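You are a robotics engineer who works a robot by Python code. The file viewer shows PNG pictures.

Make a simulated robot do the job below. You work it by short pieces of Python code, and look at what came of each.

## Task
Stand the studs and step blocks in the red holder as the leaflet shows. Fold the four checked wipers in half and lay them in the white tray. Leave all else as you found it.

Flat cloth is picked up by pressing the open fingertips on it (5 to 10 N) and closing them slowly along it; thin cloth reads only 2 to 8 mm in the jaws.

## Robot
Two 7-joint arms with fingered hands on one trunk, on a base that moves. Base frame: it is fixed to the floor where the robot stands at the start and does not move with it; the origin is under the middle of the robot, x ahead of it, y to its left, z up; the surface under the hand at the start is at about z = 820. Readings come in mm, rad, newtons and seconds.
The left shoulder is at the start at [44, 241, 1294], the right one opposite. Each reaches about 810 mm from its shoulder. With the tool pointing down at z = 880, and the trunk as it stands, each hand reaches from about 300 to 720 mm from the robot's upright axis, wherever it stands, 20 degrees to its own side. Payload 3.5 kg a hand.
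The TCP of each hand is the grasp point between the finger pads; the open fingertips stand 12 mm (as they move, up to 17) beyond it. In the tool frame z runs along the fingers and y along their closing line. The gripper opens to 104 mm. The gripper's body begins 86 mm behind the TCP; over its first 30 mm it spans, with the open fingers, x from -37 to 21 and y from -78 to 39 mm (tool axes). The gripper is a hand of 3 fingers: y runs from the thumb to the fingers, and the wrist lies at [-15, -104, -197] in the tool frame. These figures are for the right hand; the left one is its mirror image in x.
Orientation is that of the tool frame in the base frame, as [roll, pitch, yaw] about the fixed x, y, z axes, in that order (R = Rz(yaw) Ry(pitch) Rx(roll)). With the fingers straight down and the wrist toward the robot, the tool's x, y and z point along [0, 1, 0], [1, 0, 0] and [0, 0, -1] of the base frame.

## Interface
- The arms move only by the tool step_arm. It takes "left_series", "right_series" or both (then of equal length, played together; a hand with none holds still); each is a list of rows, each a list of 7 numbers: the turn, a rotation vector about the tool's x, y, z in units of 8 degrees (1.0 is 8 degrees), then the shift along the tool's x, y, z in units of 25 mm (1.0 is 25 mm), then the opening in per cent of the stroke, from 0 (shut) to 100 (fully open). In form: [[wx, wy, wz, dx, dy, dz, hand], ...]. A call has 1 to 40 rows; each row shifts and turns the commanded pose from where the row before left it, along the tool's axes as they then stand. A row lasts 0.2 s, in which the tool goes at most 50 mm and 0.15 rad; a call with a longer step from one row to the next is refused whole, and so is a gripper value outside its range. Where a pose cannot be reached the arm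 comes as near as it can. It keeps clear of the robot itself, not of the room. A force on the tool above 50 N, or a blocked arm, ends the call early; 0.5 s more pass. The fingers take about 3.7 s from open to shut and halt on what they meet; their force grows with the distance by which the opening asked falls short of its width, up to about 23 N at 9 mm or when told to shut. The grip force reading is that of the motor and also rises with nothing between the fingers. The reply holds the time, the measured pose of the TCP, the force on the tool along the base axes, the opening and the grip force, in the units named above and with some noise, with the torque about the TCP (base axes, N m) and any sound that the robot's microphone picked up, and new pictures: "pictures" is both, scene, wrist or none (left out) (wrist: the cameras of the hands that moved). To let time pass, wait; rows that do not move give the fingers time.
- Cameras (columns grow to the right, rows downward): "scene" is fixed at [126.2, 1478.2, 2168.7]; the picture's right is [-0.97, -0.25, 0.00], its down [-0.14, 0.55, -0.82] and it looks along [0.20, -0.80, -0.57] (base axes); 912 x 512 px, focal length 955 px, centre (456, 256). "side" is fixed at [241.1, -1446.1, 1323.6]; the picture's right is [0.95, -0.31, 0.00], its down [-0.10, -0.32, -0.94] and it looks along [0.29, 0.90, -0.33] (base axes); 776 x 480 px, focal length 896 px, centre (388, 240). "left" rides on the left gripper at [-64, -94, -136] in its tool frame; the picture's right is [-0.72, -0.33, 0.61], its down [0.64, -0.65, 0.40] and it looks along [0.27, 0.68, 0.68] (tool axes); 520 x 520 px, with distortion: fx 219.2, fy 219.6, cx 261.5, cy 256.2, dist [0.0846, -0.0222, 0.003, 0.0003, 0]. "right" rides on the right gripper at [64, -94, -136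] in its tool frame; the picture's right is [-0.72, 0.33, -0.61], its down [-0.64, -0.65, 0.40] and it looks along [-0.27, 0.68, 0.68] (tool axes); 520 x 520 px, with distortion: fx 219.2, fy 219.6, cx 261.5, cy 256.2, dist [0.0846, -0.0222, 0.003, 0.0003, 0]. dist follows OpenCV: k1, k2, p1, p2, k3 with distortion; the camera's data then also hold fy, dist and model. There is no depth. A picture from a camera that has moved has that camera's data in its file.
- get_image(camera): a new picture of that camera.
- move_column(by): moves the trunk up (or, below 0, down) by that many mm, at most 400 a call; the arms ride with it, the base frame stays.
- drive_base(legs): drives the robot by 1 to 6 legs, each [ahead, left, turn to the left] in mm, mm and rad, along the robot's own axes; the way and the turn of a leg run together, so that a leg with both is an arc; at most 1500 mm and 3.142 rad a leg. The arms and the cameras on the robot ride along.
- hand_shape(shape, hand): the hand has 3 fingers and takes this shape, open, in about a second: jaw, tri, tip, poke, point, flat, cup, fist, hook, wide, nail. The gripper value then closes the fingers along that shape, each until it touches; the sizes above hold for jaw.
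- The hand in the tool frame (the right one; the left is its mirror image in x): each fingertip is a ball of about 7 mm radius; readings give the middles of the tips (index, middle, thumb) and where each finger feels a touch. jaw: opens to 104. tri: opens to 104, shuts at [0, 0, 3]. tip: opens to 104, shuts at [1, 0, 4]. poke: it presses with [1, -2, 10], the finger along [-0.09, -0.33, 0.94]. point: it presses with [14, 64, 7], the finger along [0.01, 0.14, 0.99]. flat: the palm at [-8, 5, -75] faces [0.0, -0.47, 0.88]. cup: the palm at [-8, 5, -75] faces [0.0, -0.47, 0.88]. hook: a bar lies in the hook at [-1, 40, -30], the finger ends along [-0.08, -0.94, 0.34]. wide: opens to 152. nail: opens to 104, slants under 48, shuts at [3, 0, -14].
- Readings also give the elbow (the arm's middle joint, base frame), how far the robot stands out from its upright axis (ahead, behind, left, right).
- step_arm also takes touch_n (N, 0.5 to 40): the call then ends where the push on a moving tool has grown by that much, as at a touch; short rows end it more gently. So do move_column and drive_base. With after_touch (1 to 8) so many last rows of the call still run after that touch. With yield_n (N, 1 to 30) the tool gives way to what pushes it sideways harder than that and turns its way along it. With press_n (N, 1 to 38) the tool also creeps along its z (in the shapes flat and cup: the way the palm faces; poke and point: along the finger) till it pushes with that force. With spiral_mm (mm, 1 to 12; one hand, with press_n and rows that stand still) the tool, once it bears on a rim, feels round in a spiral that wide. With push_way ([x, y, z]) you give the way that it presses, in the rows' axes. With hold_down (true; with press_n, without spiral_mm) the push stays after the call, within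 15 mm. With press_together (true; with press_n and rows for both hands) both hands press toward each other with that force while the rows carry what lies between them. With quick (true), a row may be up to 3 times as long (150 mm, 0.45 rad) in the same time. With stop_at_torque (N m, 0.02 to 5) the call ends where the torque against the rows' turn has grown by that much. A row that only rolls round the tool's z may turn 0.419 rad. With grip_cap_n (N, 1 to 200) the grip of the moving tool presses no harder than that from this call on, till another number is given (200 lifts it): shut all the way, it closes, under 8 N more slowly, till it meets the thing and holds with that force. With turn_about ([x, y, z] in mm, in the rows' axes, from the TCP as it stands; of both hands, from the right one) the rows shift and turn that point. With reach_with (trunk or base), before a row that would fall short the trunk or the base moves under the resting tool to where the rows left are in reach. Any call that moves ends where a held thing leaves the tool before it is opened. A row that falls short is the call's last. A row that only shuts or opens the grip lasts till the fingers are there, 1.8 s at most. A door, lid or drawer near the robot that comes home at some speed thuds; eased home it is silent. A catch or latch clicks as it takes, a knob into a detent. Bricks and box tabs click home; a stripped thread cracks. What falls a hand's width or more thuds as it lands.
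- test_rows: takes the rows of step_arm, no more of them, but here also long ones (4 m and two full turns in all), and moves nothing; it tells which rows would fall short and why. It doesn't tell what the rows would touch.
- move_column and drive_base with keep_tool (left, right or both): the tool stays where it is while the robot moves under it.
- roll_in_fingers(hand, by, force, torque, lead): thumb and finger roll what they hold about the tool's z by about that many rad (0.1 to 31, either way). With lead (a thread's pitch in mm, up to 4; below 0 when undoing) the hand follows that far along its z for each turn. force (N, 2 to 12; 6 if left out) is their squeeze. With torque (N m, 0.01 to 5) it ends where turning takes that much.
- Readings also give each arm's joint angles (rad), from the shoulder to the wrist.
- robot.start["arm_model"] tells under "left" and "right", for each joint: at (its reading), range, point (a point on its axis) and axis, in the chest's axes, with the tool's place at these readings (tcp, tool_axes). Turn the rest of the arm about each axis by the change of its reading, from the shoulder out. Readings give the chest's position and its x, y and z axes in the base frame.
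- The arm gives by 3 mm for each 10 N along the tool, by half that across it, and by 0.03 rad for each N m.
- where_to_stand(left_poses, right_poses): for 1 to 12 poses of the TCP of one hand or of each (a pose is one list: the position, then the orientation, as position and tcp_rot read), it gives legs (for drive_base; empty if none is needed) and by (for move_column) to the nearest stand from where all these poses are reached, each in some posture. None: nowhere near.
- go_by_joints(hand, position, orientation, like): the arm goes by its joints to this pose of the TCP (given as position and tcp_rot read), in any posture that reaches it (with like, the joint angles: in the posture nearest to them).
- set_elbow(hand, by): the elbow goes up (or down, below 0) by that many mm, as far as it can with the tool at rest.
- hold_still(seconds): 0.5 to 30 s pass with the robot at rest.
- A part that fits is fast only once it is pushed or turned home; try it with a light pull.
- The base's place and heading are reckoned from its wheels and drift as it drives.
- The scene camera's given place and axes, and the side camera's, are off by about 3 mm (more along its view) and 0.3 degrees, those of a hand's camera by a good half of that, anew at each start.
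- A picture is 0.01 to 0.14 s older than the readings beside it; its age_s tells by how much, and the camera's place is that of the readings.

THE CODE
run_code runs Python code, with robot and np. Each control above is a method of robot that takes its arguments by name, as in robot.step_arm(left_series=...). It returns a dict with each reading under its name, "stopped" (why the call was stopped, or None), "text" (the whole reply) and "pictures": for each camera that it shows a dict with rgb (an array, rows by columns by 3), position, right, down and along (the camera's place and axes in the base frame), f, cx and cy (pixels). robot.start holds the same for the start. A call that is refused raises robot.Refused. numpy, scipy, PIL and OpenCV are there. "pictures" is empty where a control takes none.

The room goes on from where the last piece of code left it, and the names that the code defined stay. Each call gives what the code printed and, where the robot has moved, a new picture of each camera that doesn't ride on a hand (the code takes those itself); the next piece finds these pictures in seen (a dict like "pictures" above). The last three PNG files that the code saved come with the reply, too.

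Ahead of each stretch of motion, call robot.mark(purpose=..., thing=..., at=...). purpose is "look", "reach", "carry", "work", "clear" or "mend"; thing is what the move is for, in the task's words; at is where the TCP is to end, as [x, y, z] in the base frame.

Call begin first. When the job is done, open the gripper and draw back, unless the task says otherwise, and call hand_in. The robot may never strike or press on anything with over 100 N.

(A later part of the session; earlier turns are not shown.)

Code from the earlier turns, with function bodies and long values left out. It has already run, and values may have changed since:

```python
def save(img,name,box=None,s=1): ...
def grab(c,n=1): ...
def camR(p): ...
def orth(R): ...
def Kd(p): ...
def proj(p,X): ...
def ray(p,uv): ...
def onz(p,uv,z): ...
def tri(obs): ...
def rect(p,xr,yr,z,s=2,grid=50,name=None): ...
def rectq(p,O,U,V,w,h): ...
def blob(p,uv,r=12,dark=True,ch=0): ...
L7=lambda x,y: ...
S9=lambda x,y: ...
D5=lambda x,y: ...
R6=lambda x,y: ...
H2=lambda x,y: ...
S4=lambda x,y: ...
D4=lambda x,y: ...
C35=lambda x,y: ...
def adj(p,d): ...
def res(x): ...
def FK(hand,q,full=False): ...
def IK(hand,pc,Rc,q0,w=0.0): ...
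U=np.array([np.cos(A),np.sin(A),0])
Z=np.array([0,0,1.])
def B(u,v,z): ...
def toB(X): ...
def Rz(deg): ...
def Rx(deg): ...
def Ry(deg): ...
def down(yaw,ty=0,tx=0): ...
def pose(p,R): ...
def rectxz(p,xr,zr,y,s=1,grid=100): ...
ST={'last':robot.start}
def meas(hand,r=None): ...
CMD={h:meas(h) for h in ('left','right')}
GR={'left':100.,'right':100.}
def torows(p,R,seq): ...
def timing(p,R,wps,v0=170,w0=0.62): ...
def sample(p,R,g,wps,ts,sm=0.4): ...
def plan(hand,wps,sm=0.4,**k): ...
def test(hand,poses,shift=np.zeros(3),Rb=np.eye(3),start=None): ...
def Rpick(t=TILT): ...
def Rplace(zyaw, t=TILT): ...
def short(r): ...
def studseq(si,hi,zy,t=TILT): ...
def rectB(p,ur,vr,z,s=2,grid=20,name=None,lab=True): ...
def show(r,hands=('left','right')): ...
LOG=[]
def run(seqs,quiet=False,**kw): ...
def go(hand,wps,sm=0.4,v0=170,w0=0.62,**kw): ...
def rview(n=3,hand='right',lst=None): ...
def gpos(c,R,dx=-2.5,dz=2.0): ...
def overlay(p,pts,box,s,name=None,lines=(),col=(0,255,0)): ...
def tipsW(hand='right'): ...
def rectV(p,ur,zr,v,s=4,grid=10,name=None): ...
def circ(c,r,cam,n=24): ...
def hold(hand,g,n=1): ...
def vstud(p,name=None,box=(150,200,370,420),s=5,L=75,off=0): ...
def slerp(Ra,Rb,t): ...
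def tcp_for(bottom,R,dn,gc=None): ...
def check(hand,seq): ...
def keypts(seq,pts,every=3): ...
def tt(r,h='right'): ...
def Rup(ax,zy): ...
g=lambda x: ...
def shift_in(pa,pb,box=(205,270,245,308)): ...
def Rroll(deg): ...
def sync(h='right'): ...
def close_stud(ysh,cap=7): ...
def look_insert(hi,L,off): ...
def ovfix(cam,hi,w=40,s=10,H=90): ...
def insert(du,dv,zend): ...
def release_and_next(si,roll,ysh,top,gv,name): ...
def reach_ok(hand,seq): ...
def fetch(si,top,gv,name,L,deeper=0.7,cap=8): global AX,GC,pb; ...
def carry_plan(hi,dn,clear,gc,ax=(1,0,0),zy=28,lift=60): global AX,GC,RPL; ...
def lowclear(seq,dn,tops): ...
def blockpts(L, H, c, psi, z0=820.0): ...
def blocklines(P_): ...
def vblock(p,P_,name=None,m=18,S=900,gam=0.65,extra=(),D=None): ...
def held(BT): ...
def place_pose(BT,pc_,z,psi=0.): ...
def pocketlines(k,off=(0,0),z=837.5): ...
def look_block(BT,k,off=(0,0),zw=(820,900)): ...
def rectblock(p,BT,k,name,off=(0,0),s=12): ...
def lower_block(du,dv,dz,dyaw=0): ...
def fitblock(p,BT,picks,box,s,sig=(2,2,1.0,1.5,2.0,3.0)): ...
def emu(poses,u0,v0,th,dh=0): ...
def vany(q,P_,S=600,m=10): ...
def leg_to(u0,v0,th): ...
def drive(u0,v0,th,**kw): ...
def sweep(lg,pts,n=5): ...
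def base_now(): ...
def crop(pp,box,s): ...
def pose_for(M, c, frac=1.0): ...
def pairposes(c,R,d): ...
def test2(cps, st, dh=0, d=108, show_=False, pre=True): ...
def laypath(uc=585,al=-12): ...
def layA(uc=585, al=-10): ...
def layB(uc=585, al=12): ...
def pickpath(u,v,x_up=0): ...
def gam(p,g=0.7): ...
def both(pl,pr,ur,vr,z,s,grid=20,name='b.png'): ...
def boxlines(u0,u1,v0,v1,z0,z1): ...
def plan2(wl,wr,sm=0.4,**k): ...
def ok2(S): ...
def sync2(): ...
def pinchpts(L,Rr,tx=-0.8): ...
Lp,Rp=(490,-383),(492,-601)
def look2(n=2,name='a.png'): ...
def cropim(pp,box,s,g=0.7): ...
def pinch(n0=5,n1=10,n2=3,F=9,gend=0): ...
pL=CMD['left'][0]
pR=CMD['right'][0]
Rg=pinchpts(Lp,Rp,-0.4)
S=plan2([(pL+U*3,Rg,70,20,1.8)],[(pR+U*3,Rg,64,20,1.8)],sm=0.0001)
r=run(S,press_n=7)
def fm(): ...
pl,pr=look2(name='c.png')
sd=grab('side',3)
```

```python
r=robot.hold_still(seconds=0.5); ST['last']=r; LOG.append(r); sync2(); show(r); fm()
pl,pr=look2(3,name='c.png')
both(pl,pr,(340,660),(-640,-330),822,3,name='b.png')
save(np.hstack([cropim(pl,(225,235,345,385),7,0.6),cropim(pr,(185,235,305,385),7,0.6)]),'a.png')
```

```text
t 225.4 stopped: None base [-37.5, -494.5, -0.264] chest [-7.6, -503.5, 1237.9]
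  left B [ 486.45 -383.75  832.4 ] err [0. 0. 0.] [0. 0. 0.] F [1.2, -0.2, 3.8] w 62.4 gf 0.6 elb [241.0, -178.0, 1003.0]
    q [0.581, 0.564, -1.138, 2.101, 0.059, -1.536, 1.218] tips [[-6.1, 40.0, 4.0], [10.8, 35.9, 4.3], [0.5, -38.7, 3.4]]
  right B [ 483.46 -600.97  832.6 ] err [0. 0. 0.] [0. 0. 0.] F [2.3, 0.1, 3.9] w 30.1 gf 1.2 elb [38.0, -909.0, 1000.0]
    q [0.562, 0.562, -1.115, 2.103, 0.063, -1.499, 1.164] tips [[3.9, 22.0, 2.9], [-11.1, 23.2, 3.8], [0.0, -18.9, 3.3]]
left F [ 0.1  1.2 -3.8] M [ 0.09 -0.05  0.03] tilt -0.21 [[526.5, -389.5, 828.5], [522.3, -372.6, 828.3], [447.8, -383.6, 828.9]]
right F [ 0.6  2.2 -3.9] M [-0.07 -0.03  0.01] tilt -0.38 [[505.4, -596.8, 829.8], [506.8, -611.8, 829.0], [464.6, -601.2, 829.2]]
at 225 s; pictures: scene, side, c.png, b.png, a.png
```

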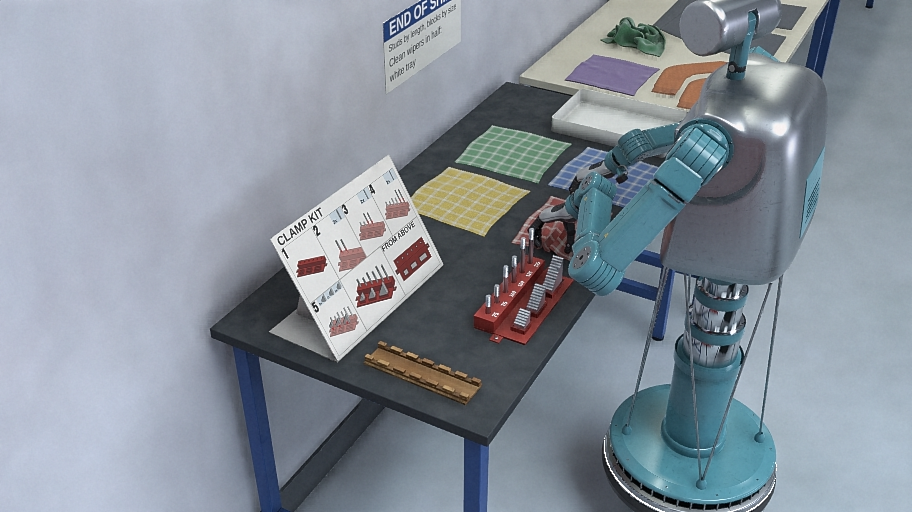

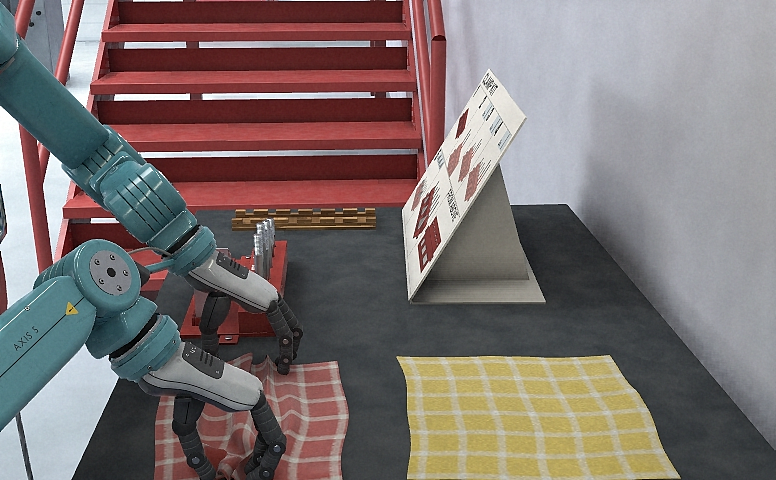

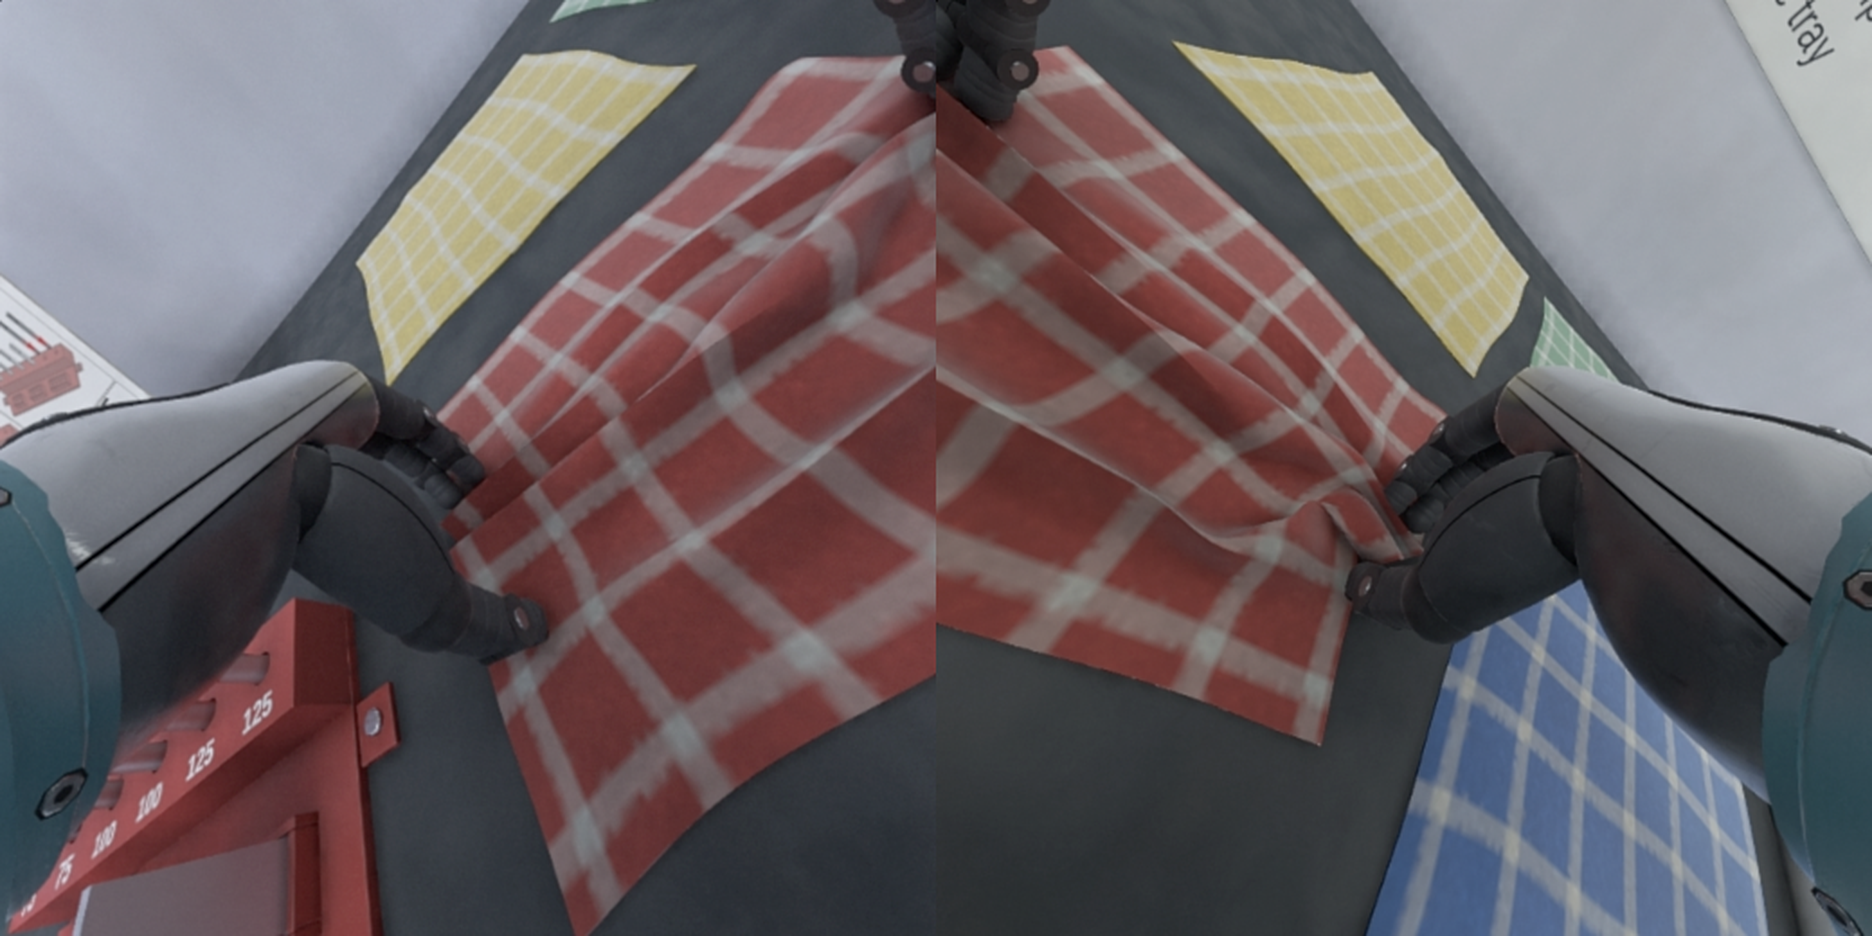

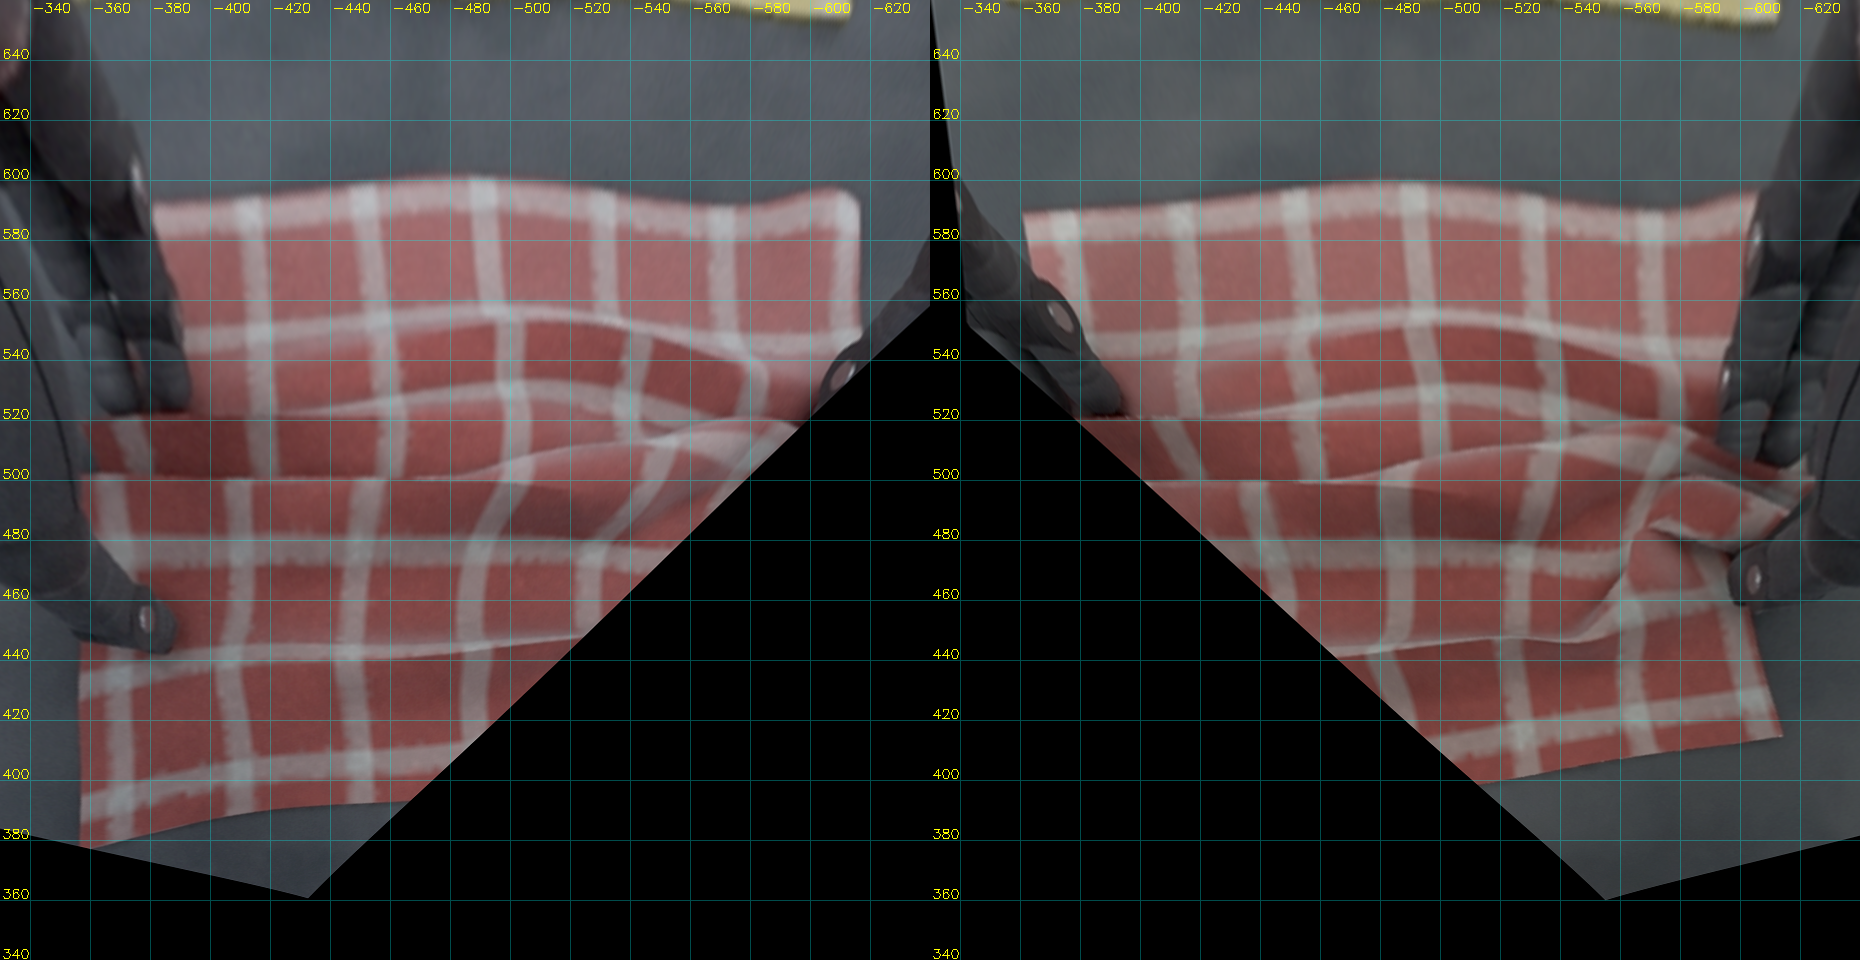

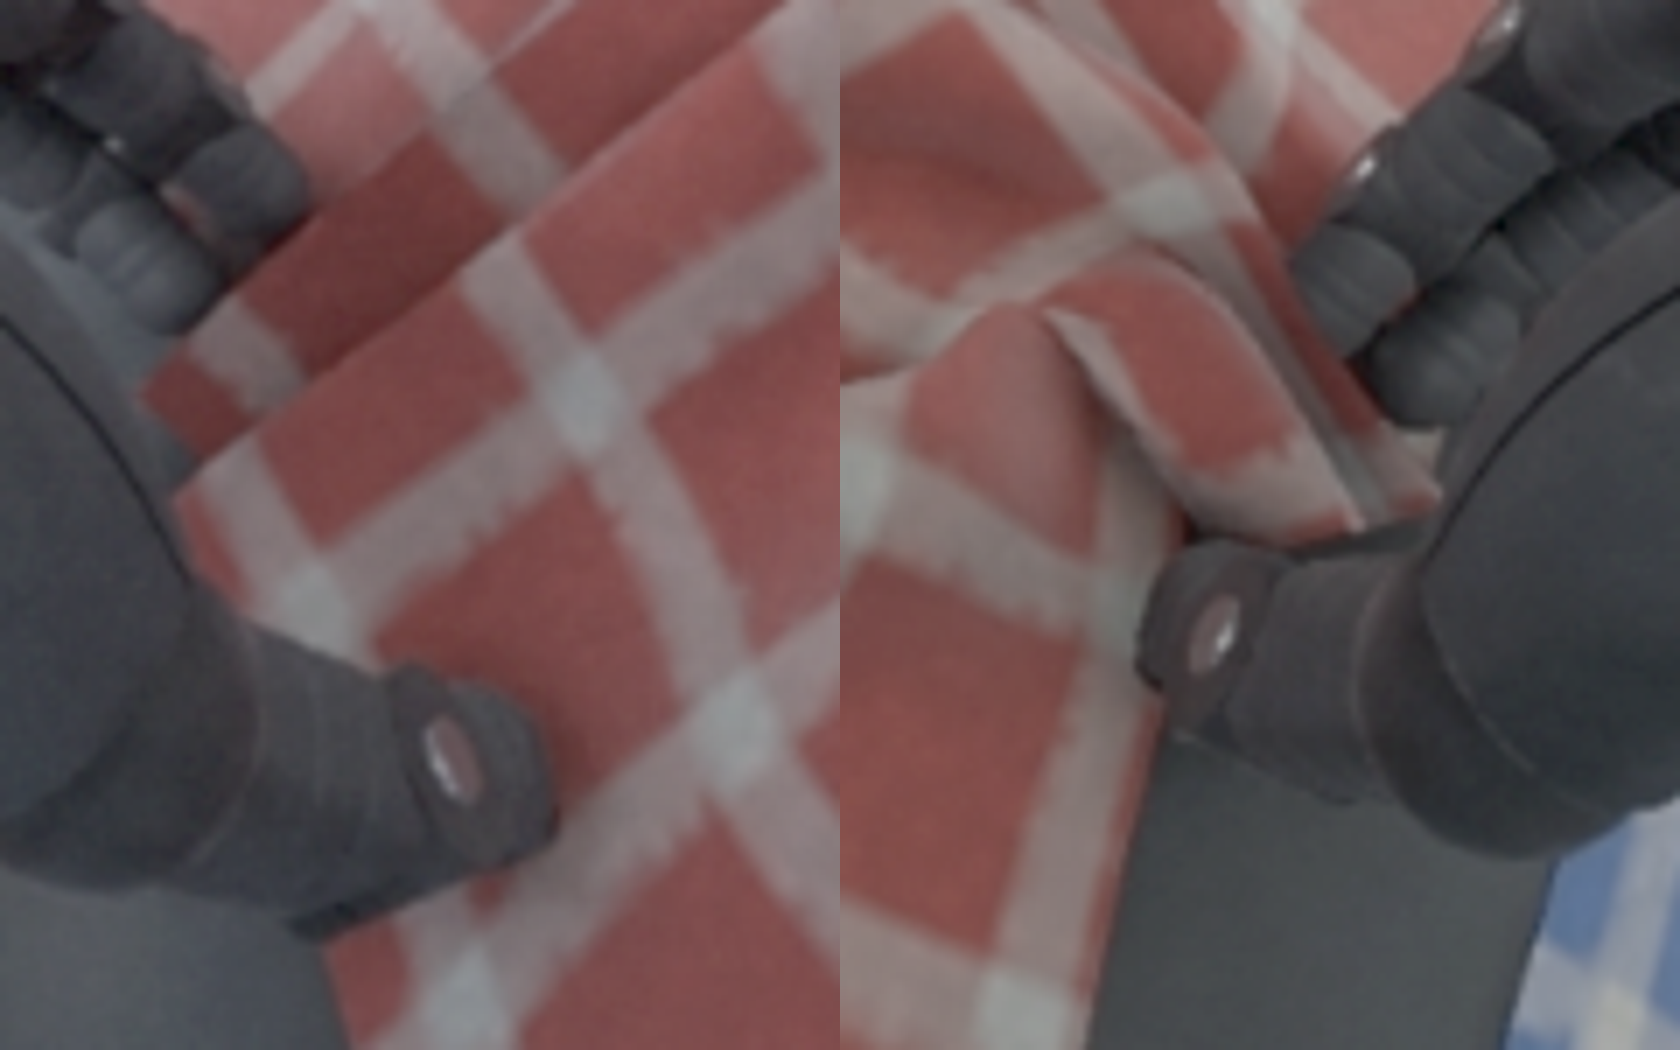

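```python
sync2(); GR['left']=71; GR['right']=66
pL=CMD['left'][0]; pR=CMD['right'][0]
Rg=pinchpts(Lp,Rp,-1.0)
robot.mark(purpose='mend',thing='red checked wiper',at=list(map(float,pR)))
S=plan2([(pL,CMD['left'][1],72,20,1.4),(pL+U*3,Rg,100,20,1.6)],[(pR,CMD['right'][1],72,20,1.4),(pR+U*3,Rg,100,20,1.6)],sm=0.0001)
r=run(S,press_n=7)
fm()
pl,pr=look2(name='c.png')
both(pl,pr,(340,660),(-640,-330),822,3,name='b.png')
```

```text
t 230.5 stopped: None base [-37.5, -494.5, -0.264] chest [-9.0, -503.2, 1238.1]
  left B [ 488.2  -384.13  830.4 ] err [-1.31 -0.05 -2.  ] [-0.01 -0.29 -0.02] F [-1.8, 0.8, 6.8] w 103.7 gf 0.2 elb [240.0, -176.0, 1002.0]
    q [0.574, 0.569, -1.136, 2.093, 0.047, -1.508, 1.225] tips [[-5.8, 57.8, 3.0], [11.8, 62.6, 3.1], [-0.1, -60.9, 0.3]]
  right B [ 483.58 -600.63  830.4 ] err [-2.71  1.05 -2.2 ] [-0.29 -0.    0.1 ] F [-5.0, 0.8, 8.3] w 92.8 gf 0.1 elb [36.0, -908.0, 999.0]
    q [0.553, 0.56, -1.119, 2.096, 0.035, -1.489, 1.173] tips [[6.7, 55.4, 4.0], [-10.7, 58.8, 3.5], [0.8, -59.8, 1.3]]
  > left joints allow a turn about the tool's z of: [4.363, -1.047]
  > right joints allow a turn about the tool's z of: [1.047, -4.363]
left F [ 0.3 -1.8 -6.8] M [ 0.01 -0.08  0.01] tilt -1.01 [[546.1, -389.4, 828.4], [550.7, -371.8, 828.3], [427.3, -384.8, 829.0]]
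right F [-0.4 -4.9 -8.4] M [-0.24 -0.06  0.01] tilt -1.29 [[539.0, -593.5, 827.7], [542.5, -610.9, 828.2], [423.8, -600.3, 827.7]]
at 233 s; pictures: scene, side, c.png, b.png
```

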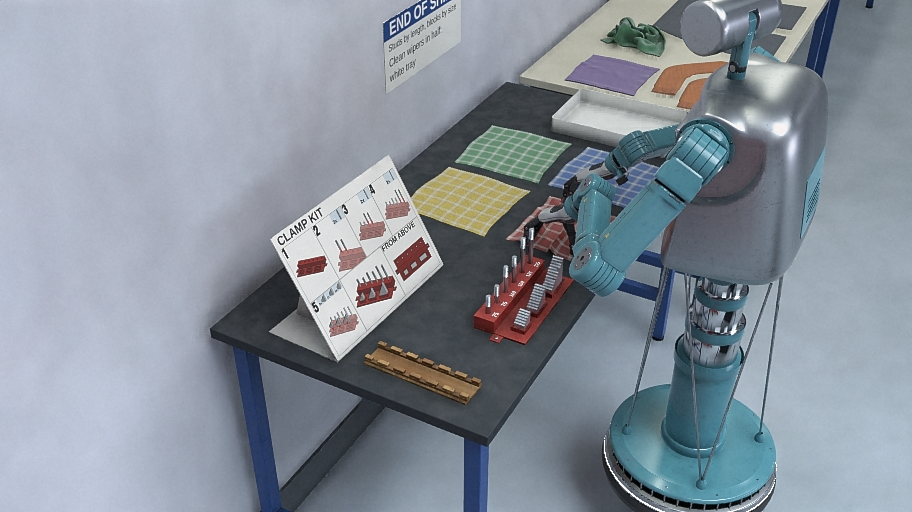

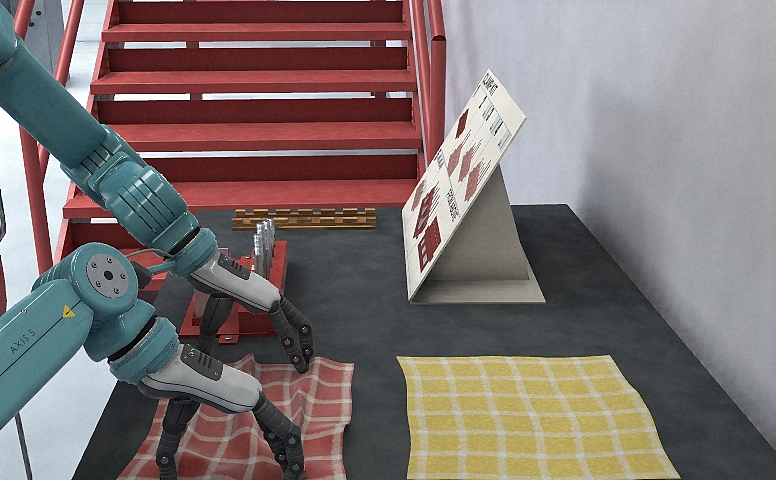

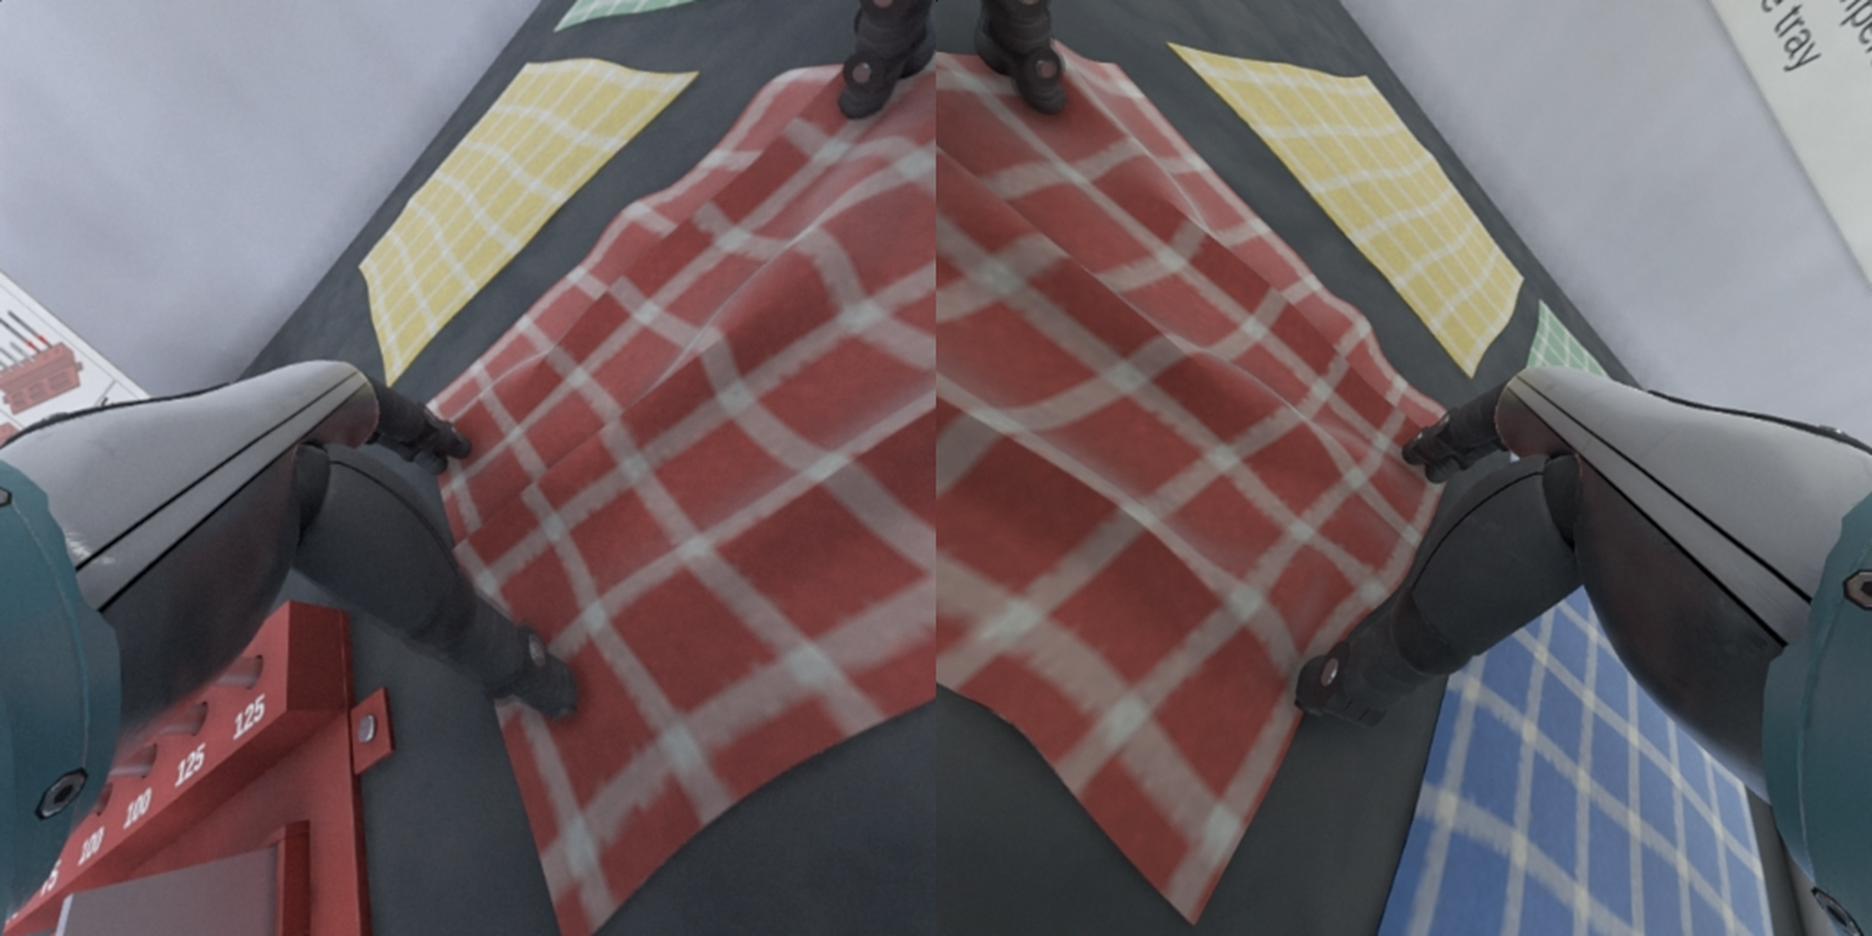

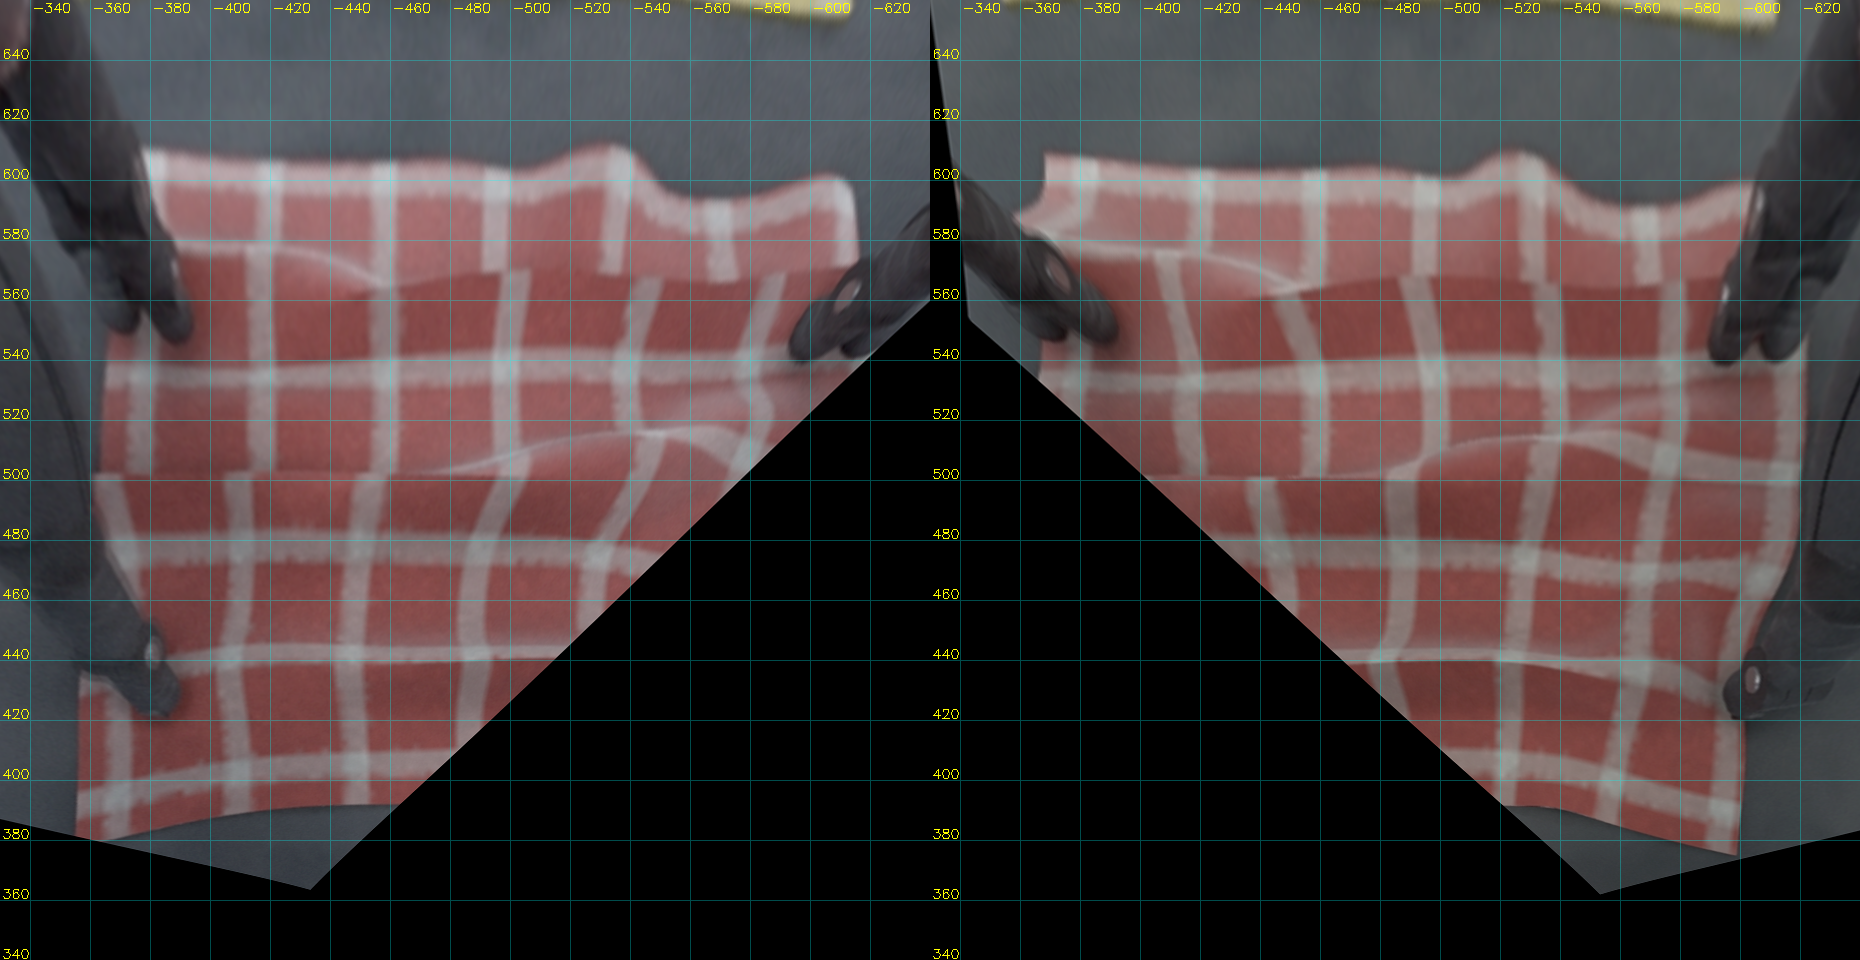

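```python
sync2(); GR['left']=100; GR['right']=100
pL=CMD['left'][0]; pR=CMD['right'][0]
Rg=pinchpts(Lp,Rp,2.5)
robot.mark(purpose='mend',thing='red checked wiper',at=list(map(float,pL+U*30)))
r=go('left',[(pL+Z*3.5,Rg,100,30,0.4),(pL+Z*3.5+U*30,Rg,100,35)],sm=0.2,press_n=5)
fm()
pl,pr=look2(name='c.png')
both(pl,pr,(340,660),(-640,-330),822,3,name='b.png')
sd=grab('side',3); save(gam(sd),'a.png',(100,320,400,480),6)
```

```text
t 235.7 stopped: None base [-37.5, -494.5, -0.264] chest [-9.1, -503.1, 1238.0]
  left B [ 518.13 -384.47  834.  ] err [-0.15 -0.31  0.1 ] [-0.4   0.12  0.15] F [-2.7, 1.4, 3.8] w 104.0 gf 0.0 elb [256.0, -192.0, 1008.0]
    q [0.644, 0.525, -1.084, 1.984, 0.171, -1.496, 1.148] tips [[-6.4, 59.3, 3.0], [10.8, 62.1, 4.1], [0.4, -59.0, 1.9]]
  > left joints allow a turn about the tool's z of: [4.014, -1.047]
left F [ 0.7 -3.1 -3.7] M [-0.27 -0.09  0.03] tilt 2.1 [[577.3, -390.5, 828.8], [580.0, -373.3, 827.7], [459.1, -384.4, 834.3]]
right F [-0.4 -4.8 -9.4] M [-0.25 -0.04  0.1 ] tilt -1.41 [[540.9, -593.8, 829.5], [543.1, -610.8, 828.8], [428.1, -600.4, 829.0]]
at 241 s; pictures: scene, side, c.png, b.png, a.png
```

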